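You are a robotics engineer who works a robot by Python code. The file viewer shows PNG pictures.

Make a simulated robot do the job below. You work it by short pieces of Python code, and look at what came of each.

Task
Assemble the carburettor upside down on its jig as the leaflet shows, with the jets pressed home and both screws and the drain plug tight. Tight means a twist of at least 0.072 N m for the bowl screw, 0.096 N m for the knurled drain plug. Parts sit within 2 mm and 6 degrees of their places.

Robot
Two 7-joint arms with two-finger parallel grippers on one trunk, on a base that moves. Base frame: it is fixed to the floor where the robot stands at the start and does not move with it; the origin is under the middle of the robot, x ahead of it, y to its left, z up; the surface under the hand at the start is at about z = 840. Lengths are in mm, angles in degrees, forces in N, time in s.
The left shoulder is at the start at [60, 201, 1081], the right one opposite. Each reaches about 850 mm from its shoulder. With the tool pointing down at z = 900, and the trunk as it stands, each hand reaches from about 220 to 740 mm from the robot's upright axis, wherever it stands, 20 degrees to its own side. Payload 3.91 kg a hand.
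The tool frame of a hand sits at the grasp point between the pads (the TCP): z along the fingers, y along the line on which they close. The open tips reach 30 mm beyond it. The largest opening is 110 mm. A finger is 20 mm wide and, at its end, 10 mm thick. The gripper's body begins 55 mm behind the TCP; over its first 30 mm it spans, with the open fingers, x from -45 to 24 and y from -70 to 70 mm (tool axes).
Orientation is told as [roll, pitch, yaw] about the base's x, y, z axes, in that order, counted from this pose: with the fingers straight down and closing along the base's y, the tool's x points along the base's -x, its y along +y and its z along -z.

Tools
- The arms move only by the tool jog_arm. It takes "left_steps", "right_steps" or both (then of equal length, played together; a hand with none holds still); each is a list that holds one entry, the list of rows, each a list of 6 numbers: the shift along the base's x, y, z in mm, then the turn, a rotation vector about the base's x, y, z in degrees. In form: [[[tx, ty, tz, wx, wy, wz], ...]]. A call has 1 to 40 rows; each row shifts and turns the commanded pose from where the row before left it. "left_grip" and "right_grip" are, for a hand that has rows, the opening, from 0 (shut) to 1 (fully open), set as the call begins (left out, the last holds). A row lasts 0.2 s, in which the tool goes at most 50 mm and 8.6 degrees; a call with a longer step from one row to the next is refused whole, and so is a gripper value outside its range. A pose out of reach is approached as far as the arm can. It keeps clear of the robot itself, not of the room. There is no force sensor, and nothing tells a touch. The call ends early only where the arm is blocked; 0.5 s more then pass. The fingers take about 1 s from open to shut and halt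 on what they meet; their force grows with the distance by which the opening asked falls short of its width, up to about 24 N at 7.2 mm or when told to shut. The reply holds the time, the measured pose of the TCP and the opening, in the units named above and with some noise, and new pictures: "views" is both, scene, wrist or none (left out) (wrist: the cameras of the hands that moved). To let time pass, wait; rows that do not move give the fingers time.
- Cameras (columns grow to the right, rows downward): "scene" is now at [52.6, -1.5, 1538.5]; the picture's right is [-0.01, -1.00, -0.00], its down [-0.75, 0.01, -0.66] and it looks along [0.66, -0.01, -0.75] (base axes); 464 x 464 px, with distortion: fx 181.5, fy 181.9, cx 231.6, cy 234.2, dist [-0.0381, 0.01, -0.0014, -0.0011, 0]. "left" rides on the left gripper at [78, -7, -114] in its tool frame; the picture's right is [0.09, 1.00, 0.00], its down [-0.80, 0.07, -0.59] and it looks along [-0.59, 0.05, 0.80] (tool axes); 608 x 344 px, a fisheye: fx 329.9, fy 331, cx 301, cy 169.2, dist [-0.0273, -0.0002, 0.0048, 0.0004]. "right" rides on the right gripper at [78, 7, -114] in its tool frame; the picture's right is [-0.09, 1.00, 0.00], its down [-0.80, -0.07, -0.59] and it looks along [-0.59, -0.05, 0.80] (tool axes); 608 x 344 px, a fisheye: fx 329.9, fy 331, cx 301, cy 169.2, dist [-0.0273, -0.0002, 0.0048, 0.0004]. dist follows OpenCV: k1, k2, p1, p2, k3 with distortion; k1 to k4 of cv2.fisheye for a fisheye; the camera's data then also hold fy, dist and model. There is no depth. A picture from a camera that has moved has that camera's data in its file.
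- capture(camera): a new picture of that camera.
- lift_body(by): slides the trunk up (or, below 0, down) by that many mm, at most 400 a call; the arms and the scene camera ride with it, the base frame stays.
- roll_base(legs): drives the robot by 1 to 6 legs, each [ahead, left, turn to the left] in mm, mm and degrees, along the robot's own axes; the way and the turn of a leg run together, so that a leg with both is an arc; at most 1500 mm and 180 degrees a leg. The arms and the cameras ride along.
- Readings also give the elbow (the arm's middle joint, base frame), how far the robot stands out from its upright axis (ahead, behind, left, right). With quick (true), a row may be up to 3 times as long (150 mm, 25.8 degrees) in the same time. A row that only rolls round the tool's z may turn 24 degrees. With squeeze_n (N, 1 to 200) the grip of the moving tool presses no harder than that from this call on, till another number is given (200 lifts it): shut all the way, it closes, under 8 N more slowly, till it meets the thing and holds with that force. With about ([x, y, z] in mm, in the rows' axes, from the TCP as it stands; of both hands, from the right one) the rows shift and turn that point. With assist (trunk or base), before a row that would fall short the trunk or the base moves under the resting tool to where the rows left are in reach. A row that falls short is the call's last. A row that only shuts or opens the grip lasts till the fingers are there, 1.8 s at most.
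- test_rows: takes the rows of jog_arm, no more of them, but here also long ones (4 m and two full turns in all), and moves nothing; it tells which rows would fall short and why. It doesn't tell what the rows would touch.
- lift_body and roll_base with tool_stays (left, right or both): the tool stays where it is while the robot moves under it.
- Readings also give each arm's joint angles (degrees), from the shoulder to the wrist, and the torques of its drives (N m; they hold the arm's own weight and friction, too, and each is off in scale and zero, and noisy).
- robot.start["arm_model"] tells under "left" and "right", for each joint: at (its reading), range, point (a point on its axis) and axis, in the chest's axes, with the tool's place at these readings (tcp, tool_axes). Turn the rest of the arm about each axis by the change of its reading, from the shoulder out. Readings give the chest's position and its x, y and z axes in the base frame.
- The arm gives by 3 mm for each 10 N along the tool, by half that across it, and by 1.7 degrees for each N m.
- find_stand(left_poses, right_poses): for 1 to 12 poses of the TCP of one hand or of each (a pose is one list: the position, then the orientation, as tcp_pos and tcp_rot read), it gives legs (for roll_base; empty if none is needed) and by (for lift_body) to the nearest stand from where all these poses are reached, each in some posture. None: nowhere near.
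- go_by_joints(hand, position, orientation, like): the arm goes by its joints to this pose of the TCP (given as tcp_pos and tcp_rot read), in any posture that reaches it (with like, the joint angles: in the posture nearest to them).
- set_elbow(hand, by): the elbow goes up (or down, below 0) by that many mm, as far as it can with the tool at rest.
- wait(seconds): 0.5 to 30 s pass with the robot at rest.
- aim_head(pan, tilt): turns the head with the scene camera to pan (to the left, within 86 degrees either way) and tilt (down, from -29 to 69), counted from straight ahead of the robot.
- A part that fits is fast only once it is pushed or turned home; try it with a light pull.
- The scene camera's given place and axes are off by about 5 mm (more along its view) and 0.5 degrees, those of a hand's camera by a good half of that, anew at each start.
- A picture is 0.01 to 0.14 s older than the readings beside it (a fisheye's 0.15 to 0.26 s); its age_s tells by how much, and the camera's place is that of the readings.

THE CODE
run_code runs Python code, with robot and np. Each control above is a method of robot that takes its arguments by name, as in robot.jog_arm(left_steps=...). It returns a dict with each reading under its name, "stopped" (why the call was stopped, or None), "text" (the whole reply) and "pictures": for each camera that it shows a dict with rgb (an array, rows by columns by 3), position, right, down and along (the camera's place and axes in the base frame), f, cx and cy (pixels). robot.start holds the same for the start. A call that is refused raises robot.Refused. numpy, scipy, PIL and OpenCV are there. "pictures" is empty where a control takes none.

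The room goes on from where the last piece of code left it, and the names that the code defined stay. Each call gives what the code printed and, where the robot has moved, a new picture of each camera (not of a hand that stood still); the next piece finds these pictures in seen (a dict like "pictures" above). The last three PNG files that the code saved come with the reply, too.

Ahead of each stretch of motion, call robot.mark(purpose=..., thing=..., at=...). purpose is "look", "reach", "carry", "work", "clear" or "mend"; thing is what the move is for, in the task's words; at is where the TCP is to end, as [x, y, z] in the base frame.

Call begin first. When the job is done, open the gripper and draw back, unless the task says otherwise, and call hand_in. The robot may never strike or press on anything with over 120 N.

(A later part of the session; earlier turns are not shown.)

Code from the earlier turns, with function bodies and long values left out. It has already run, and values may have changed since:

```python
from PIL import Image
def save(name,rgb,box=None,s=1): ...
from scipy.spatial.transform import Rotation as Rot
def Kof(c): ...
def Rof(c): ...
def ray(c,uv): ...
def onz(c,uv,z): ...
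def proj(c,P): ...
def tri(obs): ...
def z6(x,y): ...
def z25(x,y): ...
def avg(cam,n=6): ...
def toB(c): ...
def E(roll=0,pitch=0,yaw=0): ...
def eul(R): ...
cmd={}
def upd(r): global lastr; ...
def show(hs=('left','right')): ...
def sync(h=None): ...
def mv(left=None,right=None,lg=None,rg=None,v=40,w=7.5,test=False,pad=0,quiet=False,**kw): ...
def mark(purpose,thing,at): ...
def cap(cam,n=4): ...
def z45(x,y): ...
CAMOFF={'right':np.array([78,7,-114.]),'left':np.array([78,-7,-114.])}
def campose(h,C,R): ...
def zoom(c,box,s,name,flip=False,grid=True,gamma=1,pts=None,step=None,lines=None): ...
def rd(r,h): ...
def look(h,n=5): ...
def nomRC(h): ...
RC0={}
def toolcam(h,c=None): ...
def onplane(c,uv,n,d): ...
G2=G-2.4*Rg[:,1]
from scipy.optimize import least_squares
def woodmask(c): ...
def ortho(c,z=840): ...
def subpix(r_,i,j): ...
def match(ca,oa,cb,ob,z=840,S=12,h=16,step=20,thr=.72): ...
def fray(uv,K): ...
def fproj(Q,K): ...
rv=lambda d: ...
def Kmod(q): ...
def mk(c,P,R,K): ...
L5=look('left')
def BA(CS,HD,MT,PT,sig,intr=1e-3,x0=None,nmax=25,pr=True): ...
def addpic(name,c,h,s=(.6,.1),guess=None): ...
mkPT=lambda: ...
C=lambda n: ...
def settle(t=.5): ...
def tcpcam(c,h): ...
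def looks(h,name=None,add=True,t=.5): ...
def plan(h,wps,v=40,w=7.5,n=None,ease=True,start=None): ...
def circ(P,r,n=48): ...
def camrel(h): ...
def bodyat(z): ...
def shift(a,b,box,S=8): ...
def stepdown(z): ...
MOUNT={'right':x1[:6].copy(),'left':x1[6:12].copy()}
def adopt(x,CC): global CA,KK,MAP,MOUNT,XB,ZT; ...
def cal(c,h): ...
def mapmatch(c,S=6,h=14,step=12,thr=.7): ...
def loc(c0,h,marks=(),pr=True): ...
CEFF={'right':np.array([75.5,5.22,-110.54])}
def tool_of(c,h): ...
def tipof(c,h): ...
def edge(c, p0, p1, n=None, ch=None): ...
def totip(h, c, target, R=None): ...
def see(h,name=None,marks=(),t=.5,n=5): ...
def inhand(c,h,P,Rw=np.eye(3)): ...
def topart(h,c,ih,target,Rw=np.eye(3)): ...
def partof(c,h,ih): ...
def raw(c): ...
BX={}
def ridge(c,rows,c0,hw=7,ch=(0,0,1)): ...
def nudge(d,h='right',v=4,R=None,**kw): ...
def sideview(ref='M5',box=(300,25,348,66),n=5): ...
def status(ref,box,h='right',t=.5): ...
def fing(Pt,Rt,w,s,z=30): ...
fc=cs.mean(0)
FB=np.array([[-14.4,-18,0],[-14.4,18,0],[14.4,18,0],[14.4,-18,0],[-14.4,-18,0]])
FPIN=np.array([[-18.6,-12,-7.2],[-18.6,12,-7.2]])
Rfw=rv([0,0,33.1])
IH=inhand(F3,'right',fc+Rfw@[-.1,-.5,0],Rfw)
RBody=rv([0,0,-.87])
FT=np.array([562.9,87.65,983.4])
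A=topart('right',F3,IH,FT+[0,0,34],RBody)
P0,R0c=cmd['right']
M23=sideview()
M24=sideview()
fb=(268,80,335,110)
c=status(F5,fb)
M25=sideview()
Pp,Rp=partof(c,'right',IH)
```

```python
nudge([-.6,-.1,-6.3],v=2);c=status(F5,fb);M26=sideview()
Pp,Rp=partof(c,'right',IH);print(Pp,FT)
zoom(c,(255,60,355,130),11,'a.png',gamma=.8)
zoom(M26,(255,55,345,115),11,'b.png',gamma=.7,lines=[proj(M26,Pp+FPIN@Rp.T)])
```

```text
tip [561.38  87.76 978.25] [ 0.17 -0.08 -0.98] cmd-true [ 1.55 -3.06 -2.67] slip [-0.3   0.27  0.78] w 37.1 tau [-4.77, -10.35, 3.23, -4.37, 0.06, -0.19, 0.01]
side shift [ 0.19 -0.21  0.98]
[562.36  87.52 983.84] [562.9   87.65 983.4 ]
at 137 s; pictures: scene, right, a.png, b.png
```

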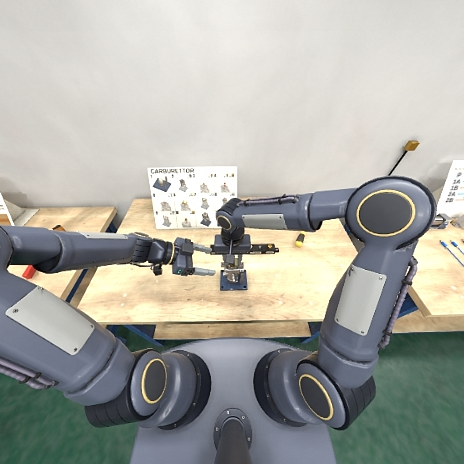

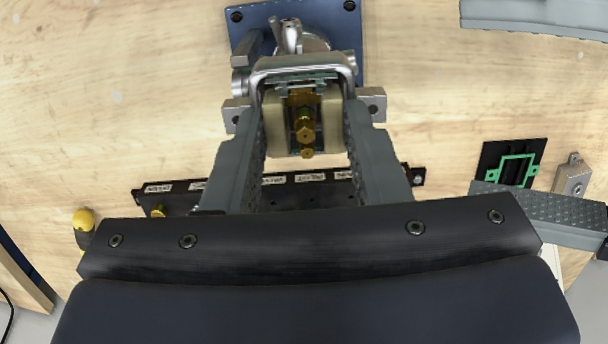

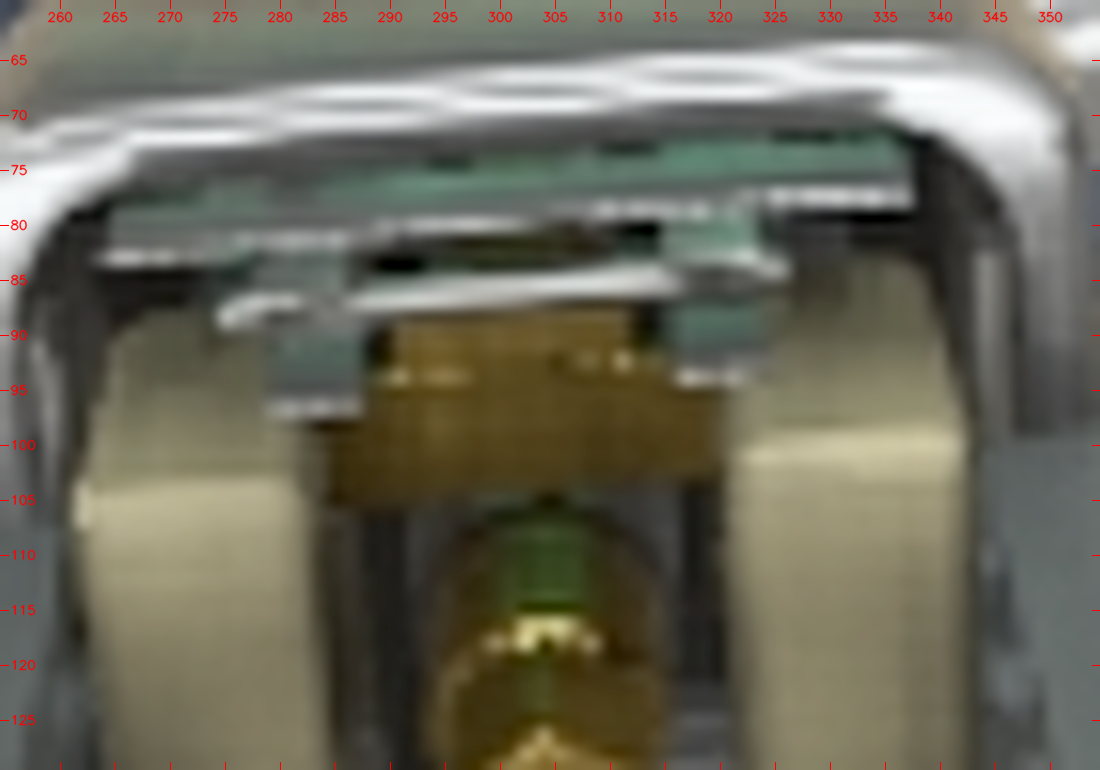

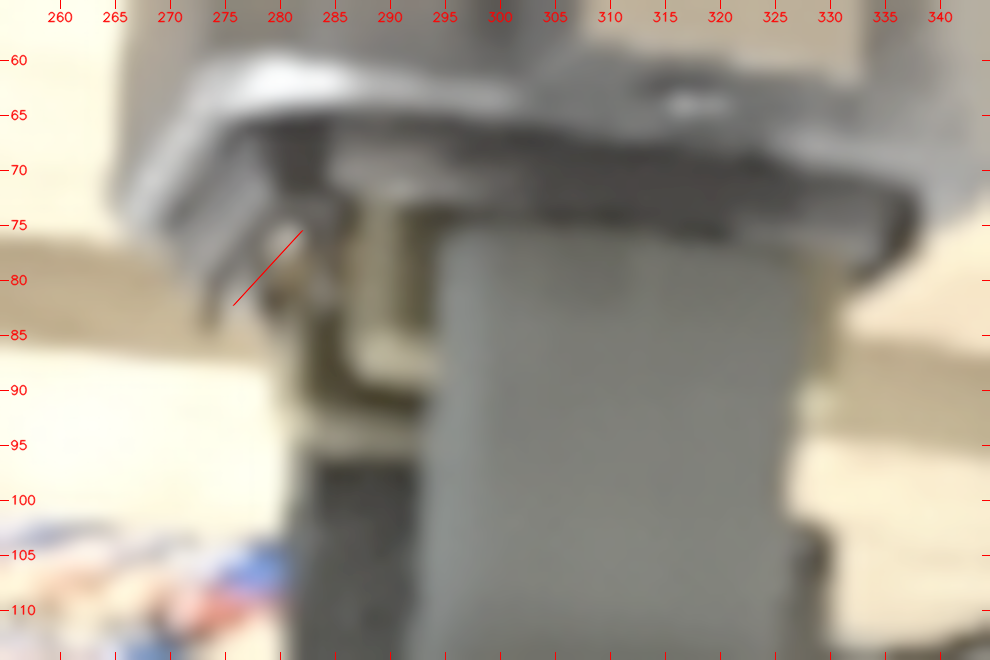

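```python
mark('clear','float',cmd['right'][0]+[0,0,30])
nudge([0,0,1],rg=45,pad=2,squeeze_n=200)
nudge([0,0,26],v=12)
see('right','F6');M27=sideview()
zoom(F6,(230,45,380,150),8,'a.png',gamma=.8,lines=[proj(F6,FT+FB@RBody.T)])
zoom(N1,(445,15,608,165),6,'b.png',gamma=.7);zoom(C('T1'),(455,105,600,200),8,'c.png',gamma=.7)
```

```text
loc right 705 d [ 0.5   0.66 -1.16  0.07 -0.08  0.05] sd [0.08 0.05 0.03 0.   0.01 0.  ] rms 0.11
right tip [ 560.52   88.11 1003.51] [ 0.16 -0.01 -0.97] w 44.8
side shift [-0.04 -0.1   1.  ]
at 140 s; pictures: scene, right, a.png, b.png, c.png
```

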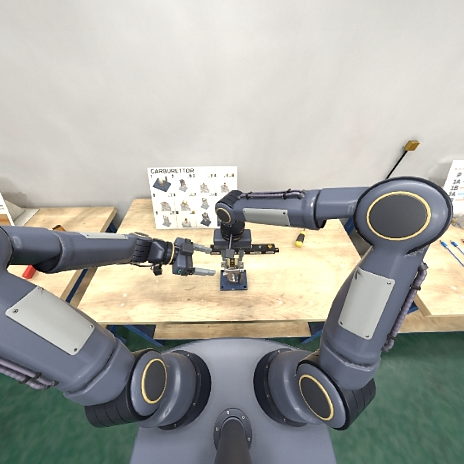

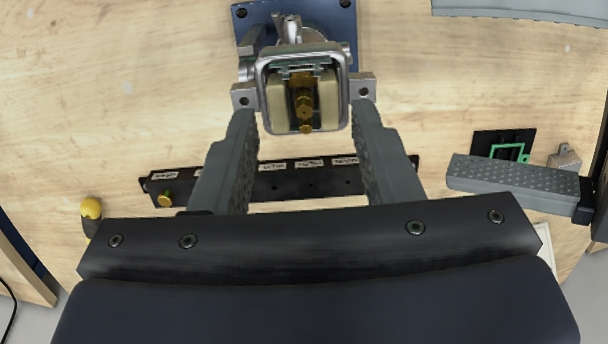

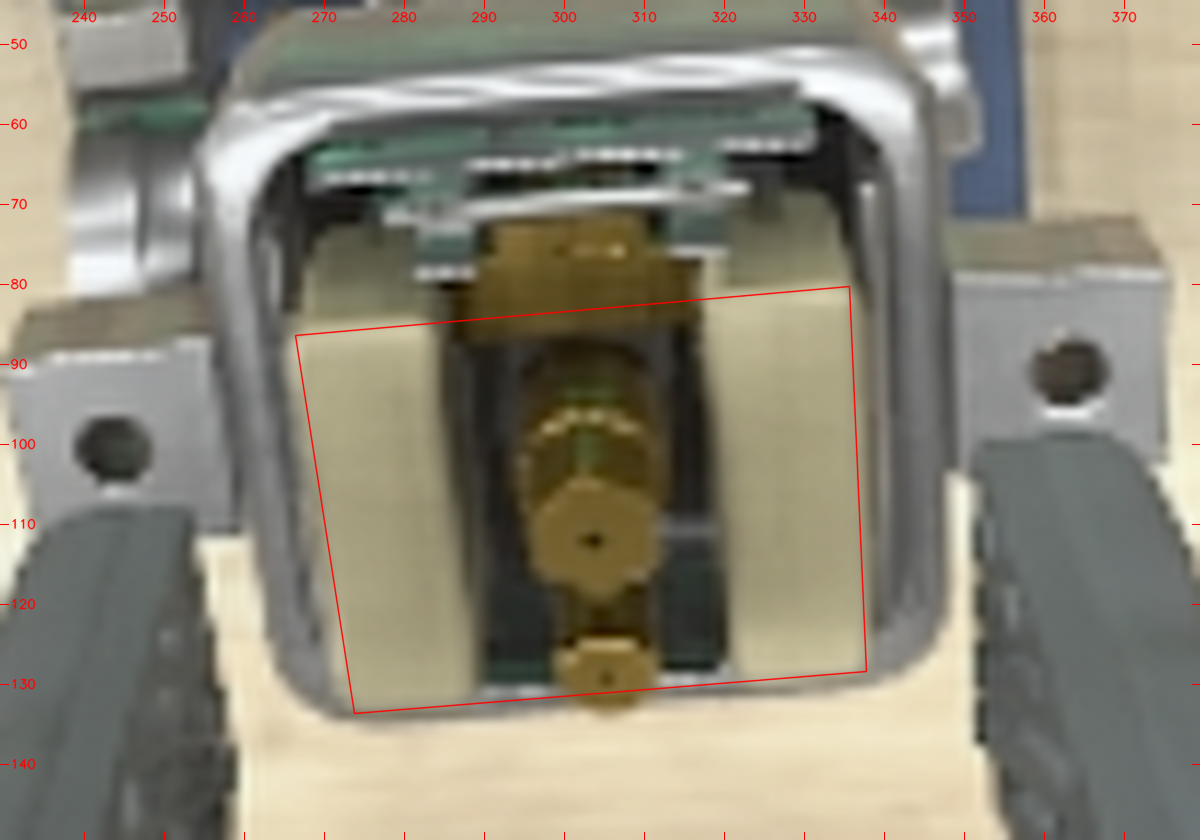

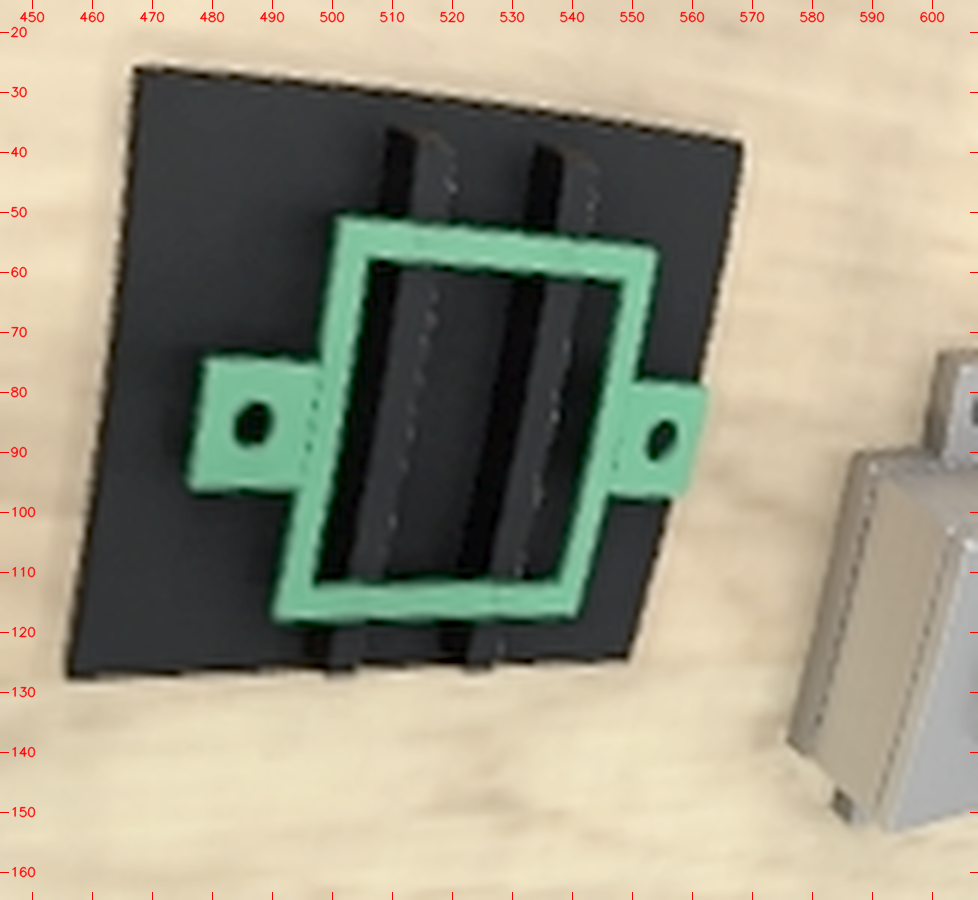

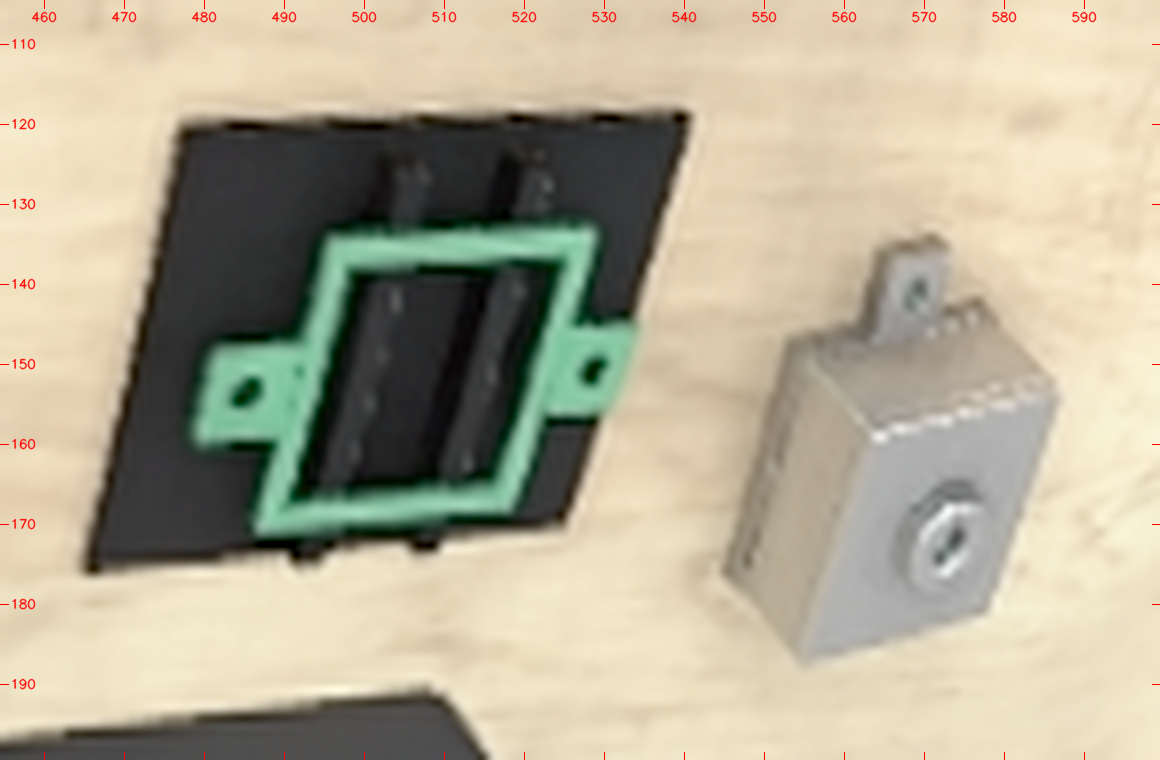

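```python
n1=C('N1');t1=C('T1');l5=C('L5')
GP={}
for k,o in dict(hR=[(n1,(487,85.2)),(t1,(485.3,153.4))],hL=[(n1,(555,88)),(t1,(528.7,150.7))],nr=[(n1,(500.7,50.7)),(t1,(495.3,133.8))],nl=[(n1,(554.3,56)),(t1,(529.3,133))],fr=[(n1,(490,118)),(t1,(486,171.5))],fl=[(n1,(540.7,117.3)),(t1,(518.5,168.7))],
  eRn=[(n1,(478.7,74)),(t1,(481,147.7))],eRf=[(n1,(475.7,96.5)),(t1,(478.3,160.3))],eLn=[(n1,(562.7,78.5)),(t1,(534.3,144.8))],eLf=[(n1,(558.7,97.5)),(t1,(530.7,156.5))],inr=[(n1,(506,58))],base=[(n1,(456,127.5)),(t1,(465.3,176))]).items():
    if len(o)>1: q=tri(o);GP[k]=q[0];print(k,q)
zoom(L5,(165,80,335,185),8,'a.png',gamma=.8)
a=zoom(L5,(165,85,215,150),10,None);b=zoom(L5,(395,105,445,170),10,None);Image.fromarray(np.hstack([a,b])).save('b.png')
a=zoom(M27,(195,85,245,150),10,None);b=zoom(M27,(365,100,415,165),10,None);Image.fromarray(np.hstack([a,b])).save('c.png')
```

```text
hR (array([714.15, 291.11, 852.41]), [[-0.2, -0.0], [0.1, 0.0]])
hL (array([714.63, 358.66, 854.03]), [[-0.2, -0.1], [0.1, 0.1]])
nr (array([688.41, 299.67, 851.49]), [[-0.2, -0.0], [0.1, 0.0]])
nl (array([688.31, 350.57, 854.26]), [[-0.1, -0.1], [0.1, 0.0]])
fr (array([738.88, 296.7 , 855.72]), [[-0.1, -0.0], [0.0, 0.0]])
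fl (array([739.15, 347.67, 856.9 ]), [[0.1, 0.0], [-0.0, -0.0]])
eRn (array([706.01, 283.32, 851.72]), [[-0.1, 0.0], [0.1, 0.0]])
eRf (array([722.09, 282.09, 853.97]), [[-0.0, 0.0], [0.0, -0.0]])
eLn (array([706.1 , 365.19, 854.3 ]), [[-0.1, -0.1], [0.1, 0.0]])
eLf (array([720.9 , 361.71, 858.02]), [[-0.1, -0.1], [0.1, 0.1]])
base (array([752.92, 275.16, 843.37]), [[0.1, -0.0], [-0.1, 0.0]])
at 140 s; pictures: a.png, b.png, c.png
```

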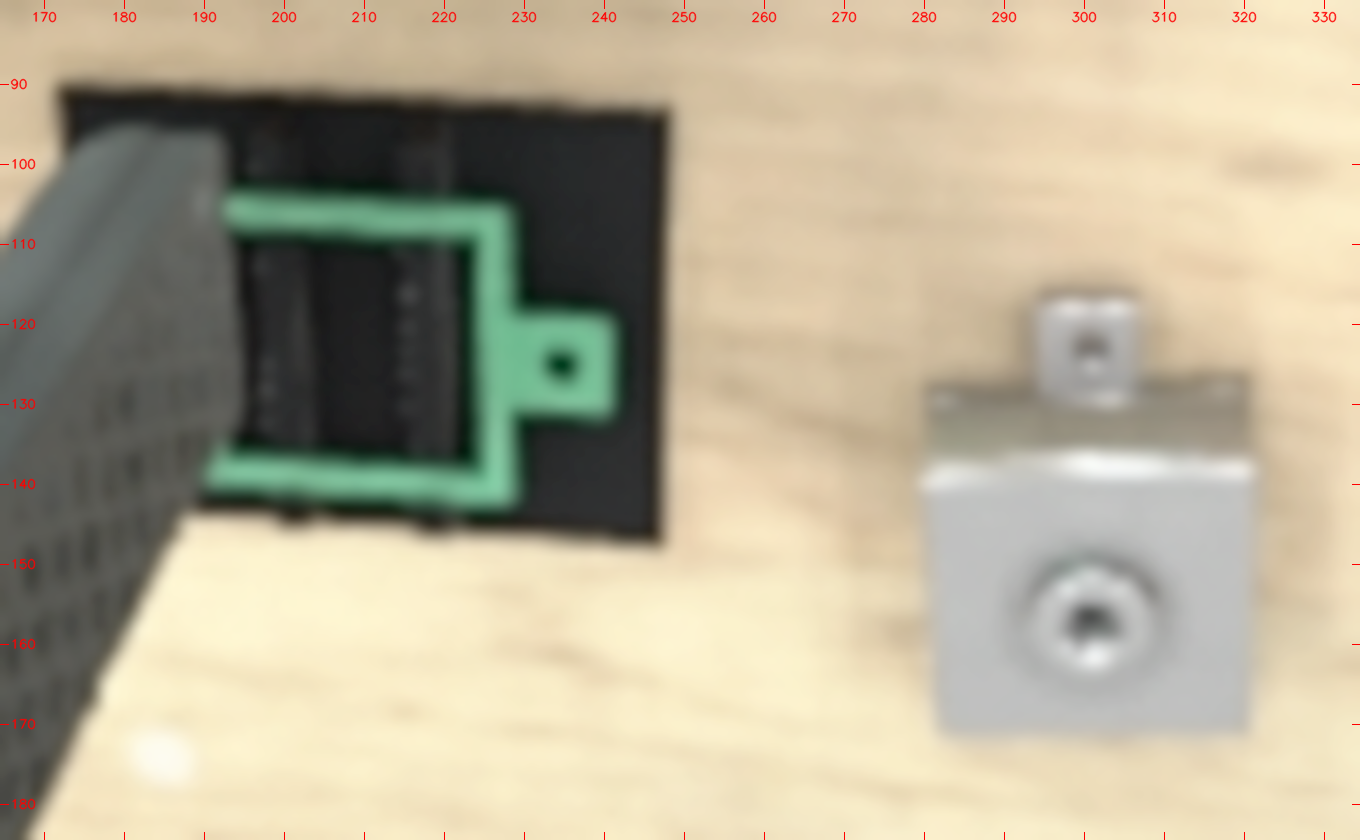

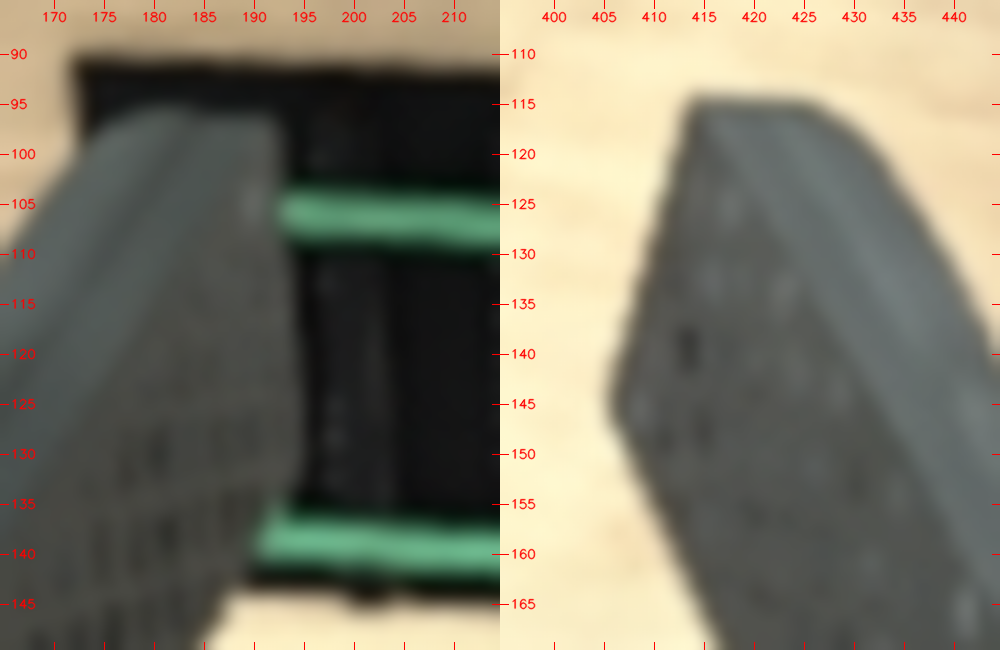

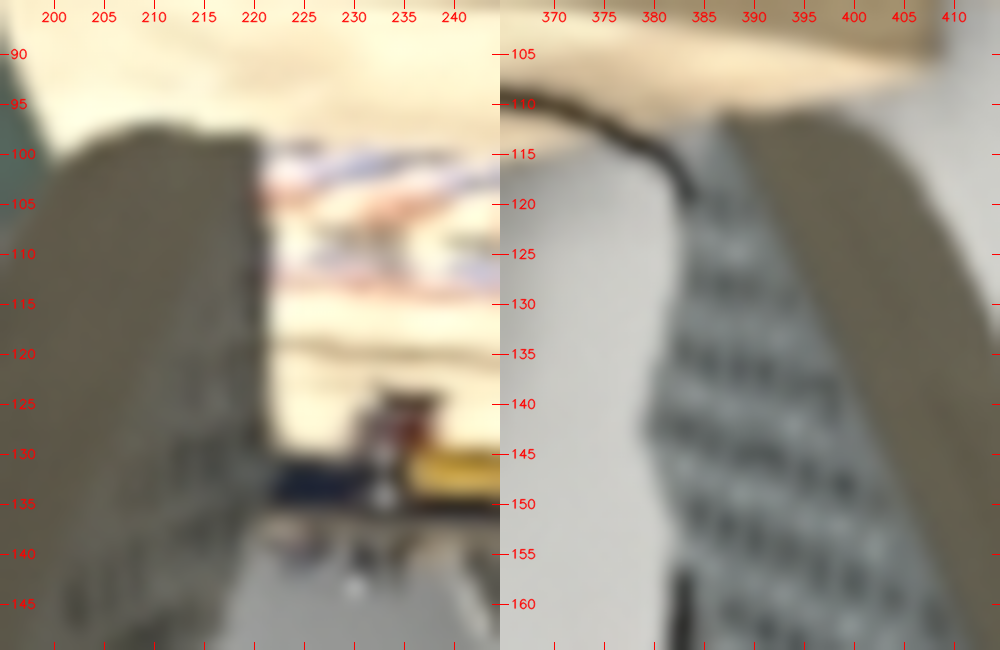

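```python
FOL=[(110.2,(192.7,96.3),(413.3,114),(195,132),(405.3,146)),(79.9,(220.3,98),(385.5,111),(221.7,132),(378.7,143))]
Rc=RC0['left']@rv(MOUNT['left'][3:]);K=KK['left']
def f(q):
    o=[]
    for w,*uv in FOL:
        for (sx,sy),u in zip(((1,-1),(1,1),(-1,-1),(-1,1)),uv):
            o+=list(fproj(((np.array([sx*9.6,sy*(w/2+.68),30])-q[:3])@Rc)[None],K)[0]-u)
    return o
s=least_squares(f,[78,-7,-114]);print(s.x,np.std(s.fun),CAMOFF['left']+RC0['left']@MOUNT['left'][:3]);CEFF['left']=s.x
for k,uv in dict(hL=((555,88),(528.7,150.7),(234.7,125.3)),nl=((554.3,56),(529.3,133),(228.7,105)),fl=((540.7,117.3),(518.5,168.7),(229.5,143))).items(): print(k,tri(list(zip((n1,t1,l5),uv))))
for k,uv in dict(plug=((573,172.3),(300.8,157)),ear=((569.3,141.2),(300.8,123)),nr=((563.7,159),(279.5,139.5)),nl=((586.7,154),(321.5,138)),fr=((555,187.5),(281.3,171.7)),fl=((578.3,181),(320.7,171.5))).items(): print('bowl',k,tri(list(zip((t1,l5),uv))))
z=854.
g=onz(n1,[(487,85.2),(555,88),(500.7,50.7),(554.3,56),(540.7,117.3),(490,118),(478.7,74),(475.7,96.5),(562.7,78.5),(558.7,97.5),(506,58),(548.7,61.5),(537,111.5),(497,112)],z);print(g)
```

```text
[  77.37   -8.13 -114.31] 0.6514798186412323 [  76.68   -9.13 -115.61]
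hL (array([714.68, 358.66, 854.05]), [[-0.2, -0.0], [0.1, 0.1], [0.0, -0.1]])
nl (array([688.43, 351.48, 853.13]), [[-0.2, -0.3], [0.1, -0.4], [-0.1, 0.6]])
fl (array([741.68, 350.96, 853.39]), [[-0.1, 0.6], [0.1, -0.3], [-0.1, -0.1]])
bowl plug (array([742.69, 442.85, 873.66]), [[0.0, -0.1], [-0.0, 0.1]])
bowl ear (array([709.32, 440.23, 847.78]), [[-0.0, 0.0], [0.0, -0.0]])
bowl nr (array([721.45, 415.53, 869.71]), [[-0.0, 0.2], [0.0, -0.2]])
bowl nl (array([717.34, 465.65, 868.21]), [[0.0, -0.5], [-0.1, 0.6]])
bowl fr (array([769.35, 420.11, 870.43]), [[-0.0, 0.1], [0.0, -0.1]])
bowl fl (array([765.11, 470.51, 869.98]), [[-0.0, 0.2], [0.1, -0.3]])
[[713.46 290.3  854.  ]
 [714.71 358.9  854.  ]
 [687.65 298.16 854.  ]
 [688.42 350.96 854.  ]
 [740.82 350.34 854.  ]
 [739.87 297.93 854.  ]
 [705.1  282.08 854.  ]
 [722.08 282.09 854.  ]
 [706.27 365.65 854.  ]
 [722.94 366.03 854.  ]
 [692.75 303.56 854.  ]
 [693.19 345.85 854.  ]
 [735.46 344.41 854.  ]
 [735.02 303.37 854.  ]]
at 140 s; pictures: none, as the robot has not moved
```

```python
GC=np.array([714.1,324.5,853.8]);Rgk=rv([0,0,-.9])
RO=(np.array([547,-12,1022.]),E(0,-55,80))
A=totip('left',C('M5') if False else dict(M27,cmd=cmd['left']),GC+[0,0,25],E(0,0,-.9))
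P0,R0c=cmd['right'];PL,RL=cmd['left']
pr_=[(P0+[-4,-45,8],E(0,-15,25)),RO]
pl_=[([620,270,1010],E(0,-28,-40)),(A[0]+[-10,-5,45],E(0,-3,-4)),A]
mv(right=pr_,left=pl_,test=True)
mark('reach','gasket',A[0]-[0,0,28])
mv(right=pr_,left=pl_,lg=98,rg=90,v=35,w=7)
see('left','G1');see('right','O1',t=0)
GO=np.array([[-26.2,-26.2],[-8.3,-26.2],[-8.3,-42],[8.3,-42],[8.3,-26.2],[26.2,-26.2],[26.2,26.2],[8.3,26.2],[8.3,42],[-8.3,42],[-8.3,26.2],[-26.2,26.2],[-26.2,-26.2]]);GO=np.c_[GO,np.zeros(13)]
GI=np.array([[-21,-21,0],[-21,21,0],[21,21,0],[21,-21,0],[-21,-21,0.]])
zoom(G1,(195,30,415,180),6,'a.png',lines=[proj(G1,GC+GO@Rgk.T),proj(G1,GC+GI@Rgk.T)]);zoom(O1,(220,0,400,130),7,'b.png',gamma=.8)
```

```text
every row is in reach
t 144.6 stopped None base [175.2, 62.5, -12.5] chest [174.3, 62.0, 1080.9]
left [714.85 325.04 905.  ] [-0.2 -0.1 -1.3] w 97.9 | err [-1.84  0.84  0.06] [-0.12 -0.26 -0.01]
   q [-20.7, 53.4, -39.6, 80.8, 13.9, 51.9, -14.0] tau [-4.7, -12.11, -2.21, -4.74, -0.09, 0.08, -0.01]
right [ 545.42  -10.37 1021.6 ] [  0.4 -55.   79.6] w 90.4 | err [-1.58  1.63 -0.4 ] [ 0.04  0.23 -0.07]
   q [62.1, 37.9, 69.5, 122.5, -1.4, 33.4, -81.5] tau [-3.77, -10.22, 5.86, -2.48, 0.72, -0.13, 0.03]
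loc left 174 d [-0.87  1.55 -0.09 -0.11 -0.08 -0.03] sd [0.11 0.09 0.07 0.01 0.03 0.01] rms 0.18
left tip [715.18 325.26 877.2 ] [-0.21 -0.15 -1.35] w 97.9
loc right 66 d [ 1.67  1.71  0.19  0.09 -0.05 -0.02] sd [0.46 0.26 0.24 0.04 0.03 0.05] rms 0.19
right tip [ 548.64   14.01 1005.29] [  0.33 -55.13  79.78] w 90.4
at 145 s; pictures: scene, right, left, a.png, b.png
```

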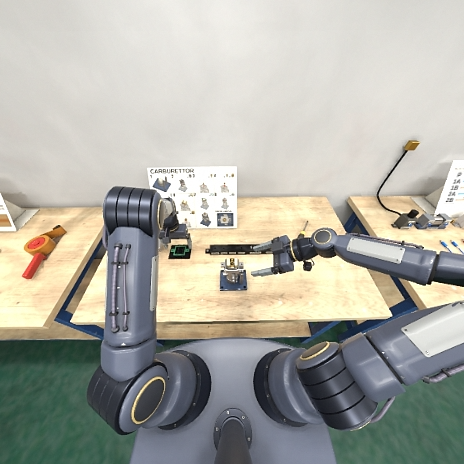

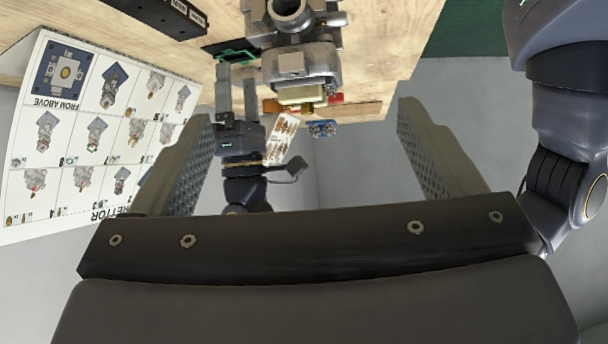

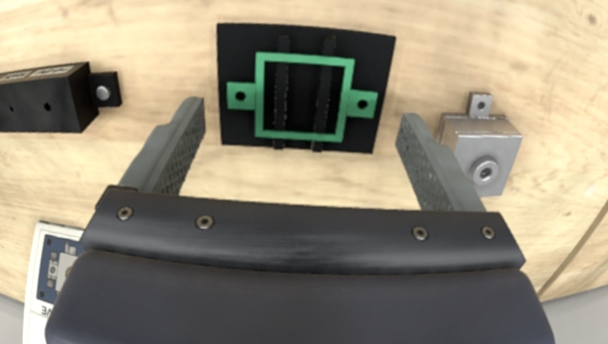

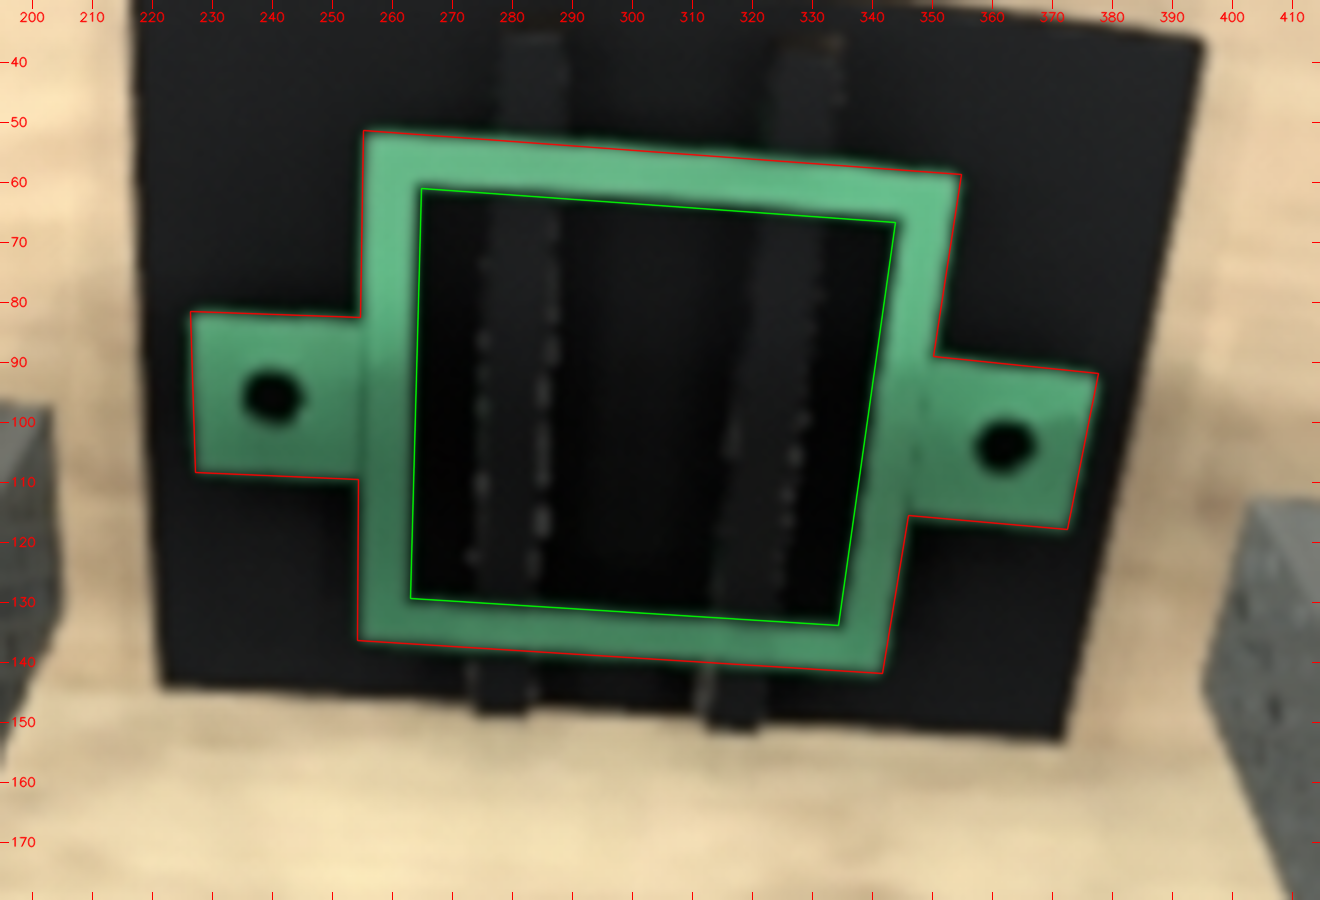

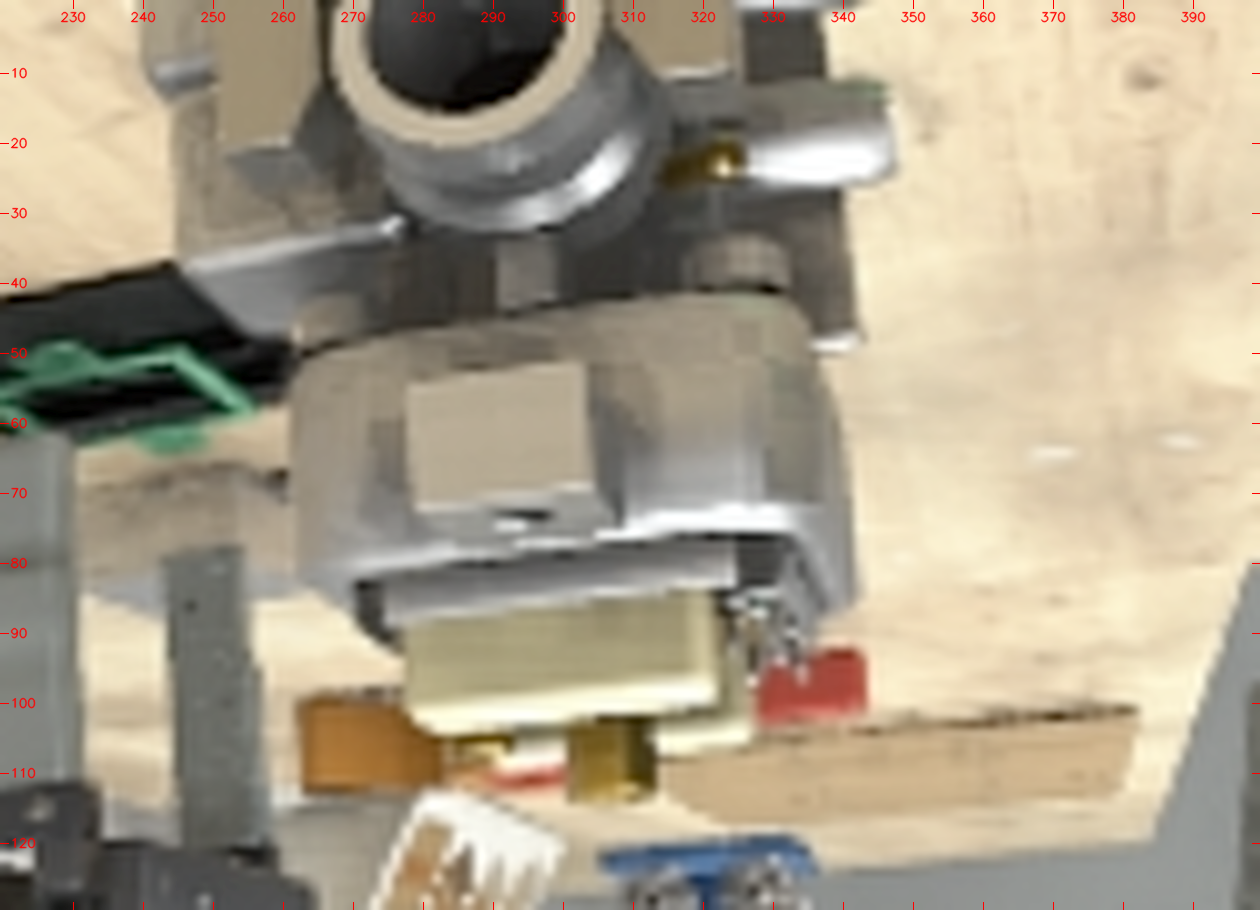

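```python
Pt,Rt=tool_of(G1,'left')
zoom(O1,(200,40,270,100),14,'a.png',lines=[proj(O1,fing(Pt,Rt,97.9,1)),proj(O1,fing(Pt,Rt,97.9,-1)),proj(O1,GC+GO@Rgk.T)])
print(onz(G1,[(240,96),(362,104)],853.8))
```

```text
[[713.86 290.2  853.8 ]
 [714.81 358.82 853.8 ]]
at 145 s; pictures: a.png
```

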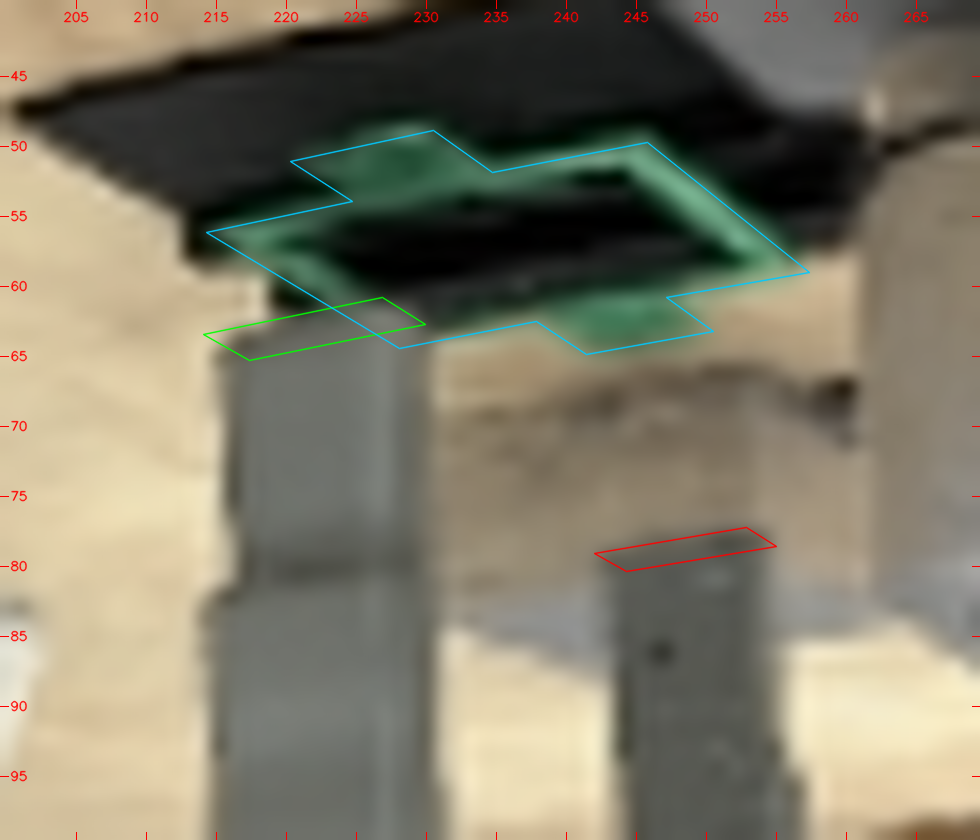

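```python
GC=np.array([714.3,324.5,853.8]);T_=GC+[0,0,-3.5]
mv(left=[totip('left',G1,T_,E(0,0,-.85))],v=10,quiet=True)
see('left','G2');print(T_-tipof(G2,'left'))
```

```text
loc left 91 d [-0.65  1.41 -0.18  0.01 -0.1  -0.07] sd [0.15 0.13 0.07 0.02 0.05 0.02] rms 0.17
left tip [713.38 324.46 849.62] [-0.15 -0.01 -0.89] w 97.9
[0.92 0.04 0.68]
at 147 s; pictures: scene, left
```

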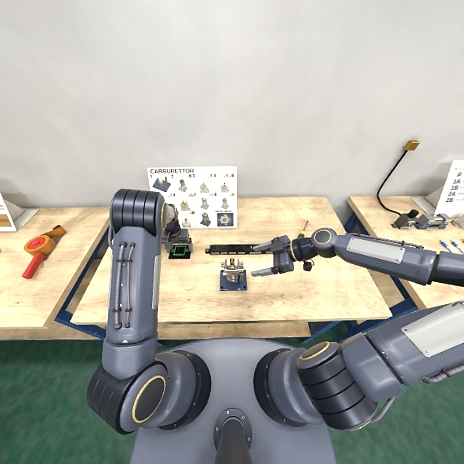

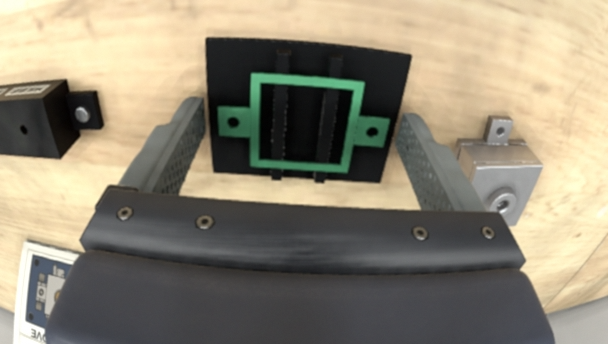

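```python
nudge([.7,0,.6],h='left',lg=0,pad=6,squeeze_n=7)
see('left','G3')
zoom(G3,(195,55,415,190),6,'a.png',lines=[proj(G3,GC+GO@Rgk.T),proj(G3,GC+GI@Rgk.T)])
```

```text
loc left 99 d [-0.95  1.45  0.56 -0.06 -0.06 -0.15] sd [0.14 0.12 0.07 0.02 0.05 0.02] rms 0.2
left tip [714.19 324.63 851.06] [-0.02  0.22 -0.85] w 83.6
at 150 s; pictures: scene, left, a.png
```

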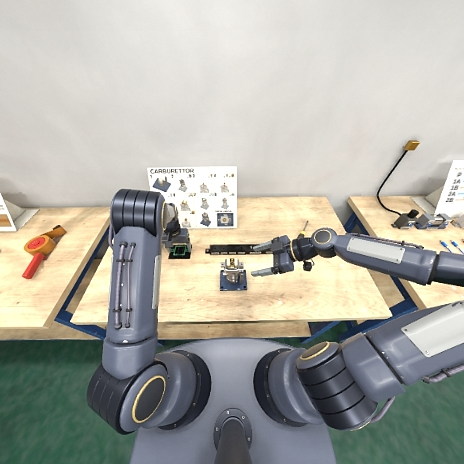

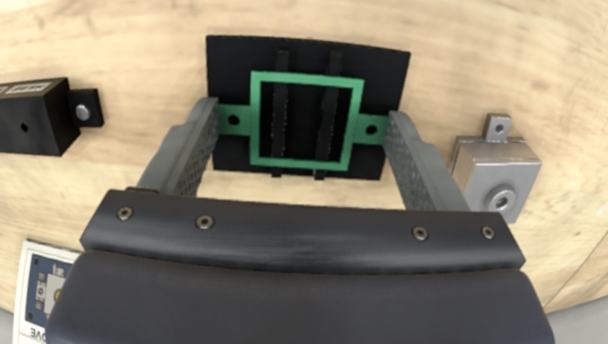

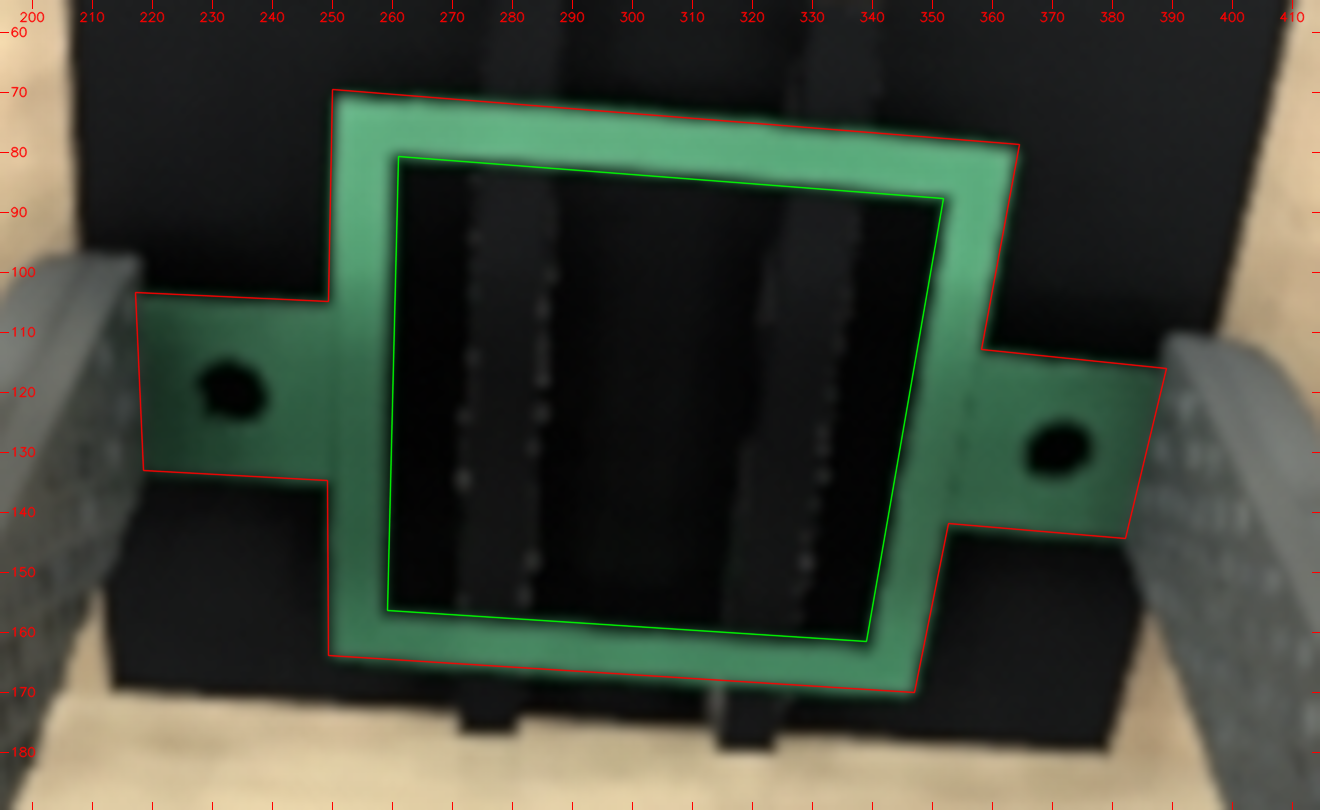

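```python
h2=onz(G3,[(233.2,119.7),(371,129.8)],853.8);print(h2,np.degrees(np.arctan2(*(h2[1]-h2[0])[[0,1]])))
gy=-np.degrees(np.arctan2(*(h2[1]-h2[0])[[0,1]]))
IH=inhand(G3,'left',h2.mean(0),rv([0,0,gy]));print(IH[0])
BC=(BX['earL']+BX['earR'])/2;GT=np.array([BC[0],BC[1],972.4])
mark('carry','gasket',GT+[0,0,27])
nudge([0,0,12],h='left',v=6)
see('left','G4');Pp,Rp=partof(G4,'left',IH)
zoom(G4,(195,55,415,190),6,'a.png',lines=[proj(G4,Pp+GO@Rp.T),proj(G4,Pp+GI@Rp.T)])
```

```text
[[714.06 290.34 853.8 ]
 [715.29 358.88 853.8 ]] 1.0248921077441353
[-0.48 -0.01 27.25]
loc left 132 d [-0.76  1.01  1.01 -0.01 -0.1  -0.08] sd [0.12 0.11 0.07 0.01 0.04 0.01] rms 0.19
left tip [713.95 324.65 863.2 ] [-0.02  0.22 -0.89] w 83.6
at 151 s; pictures: scene, left, a.png
```

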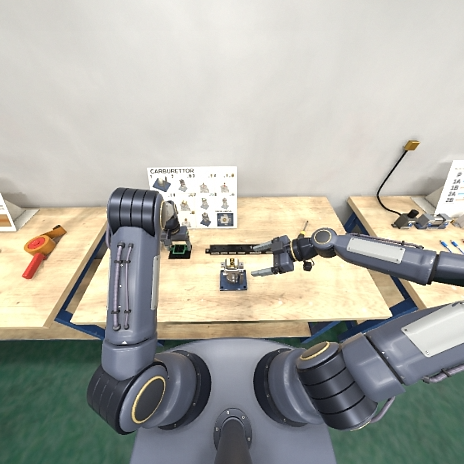

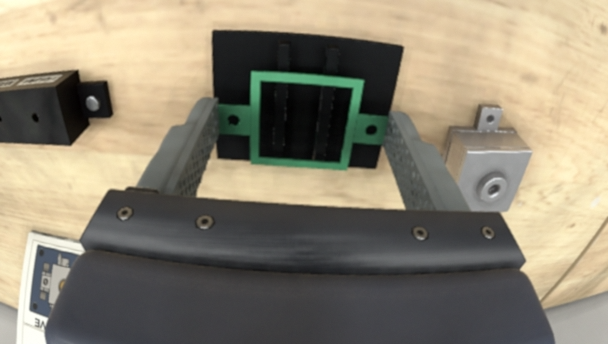

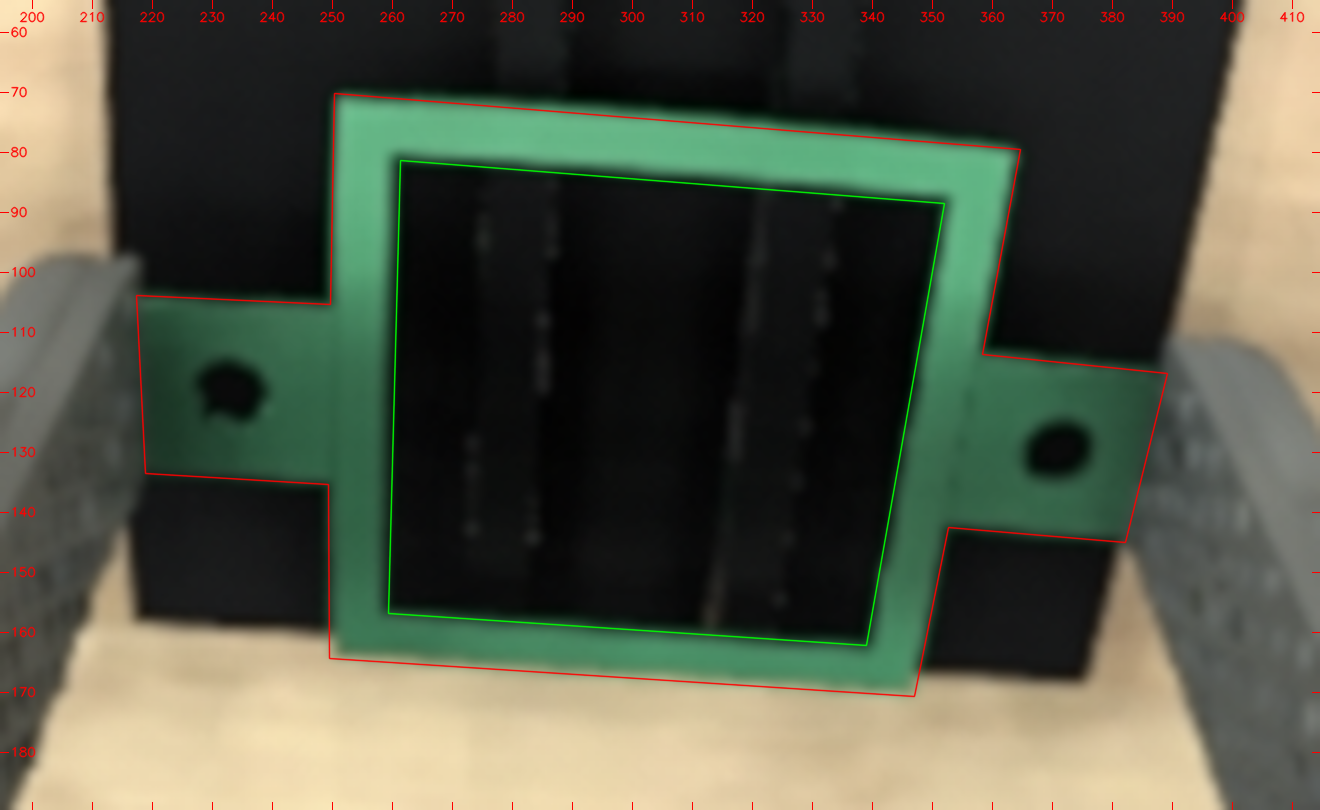

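```python
A=topart('left',G4,IH,GT+[0,0,27],RBody)
P0,R0c=cmd['left']
mv(left=[(P0+[-15,-15,60],R0c),(A[0]+[70,110,0],A[1]),(A[0]+[15,25,6],A[1]),A],v=28,quiet=True)
see('left','G5');see('right','O2',t=0)
Pp,Rp=partof(G5,'left',IH);print(Pp,GT,np.degrees(Rot.from_matrix(Rp).as_rotvec()))
EH=[BX['earL'],BX['earR']]
zoom(G5,(205,35,405,185),6.5,'a.png',gamma=.8,lines=[proj(G5,Pp+GO@Rp.T),proj(G5,circ(EH[0],2.5)),proj(G5,circ(EH[1],2.5))])
zoom(O2,(245,40,365,150),10,'b.png',gamma=.8,lines=[proj(O2,Pp+GO@Rp.T),proj(O2,GT+GO@RBody.T-[0,0,1.5]),proj(O2,circ(EH[1],2.5))])
```

```text
loc left 706 d [ 0.74  2.68  0.21  0.12 -0.07 -0.09] sd [0.07 0.05 0.03 0.   0.01 0.  ] rms 0.14
left tip [562.19  88.21 996.49] [ 0.13  0.17 -0.75] w 83.6
loc right 63 d [ 1.73  1.66  0.02  0.1  -0.07 -0.02] sd [0.45 0.26 0.24 0.04 0.03 0.05] rms 0.18
right tip [ 548.61   13.44 1005.15] [  0.31 -55.18  79.8 ] w 90.4
[562.68  88.19 999.24] [560.9   87.63 972.4 ] [ 0.15 -0.05 -0.93]
at 155 s; pictures: scene, left, a.png, b.png
```

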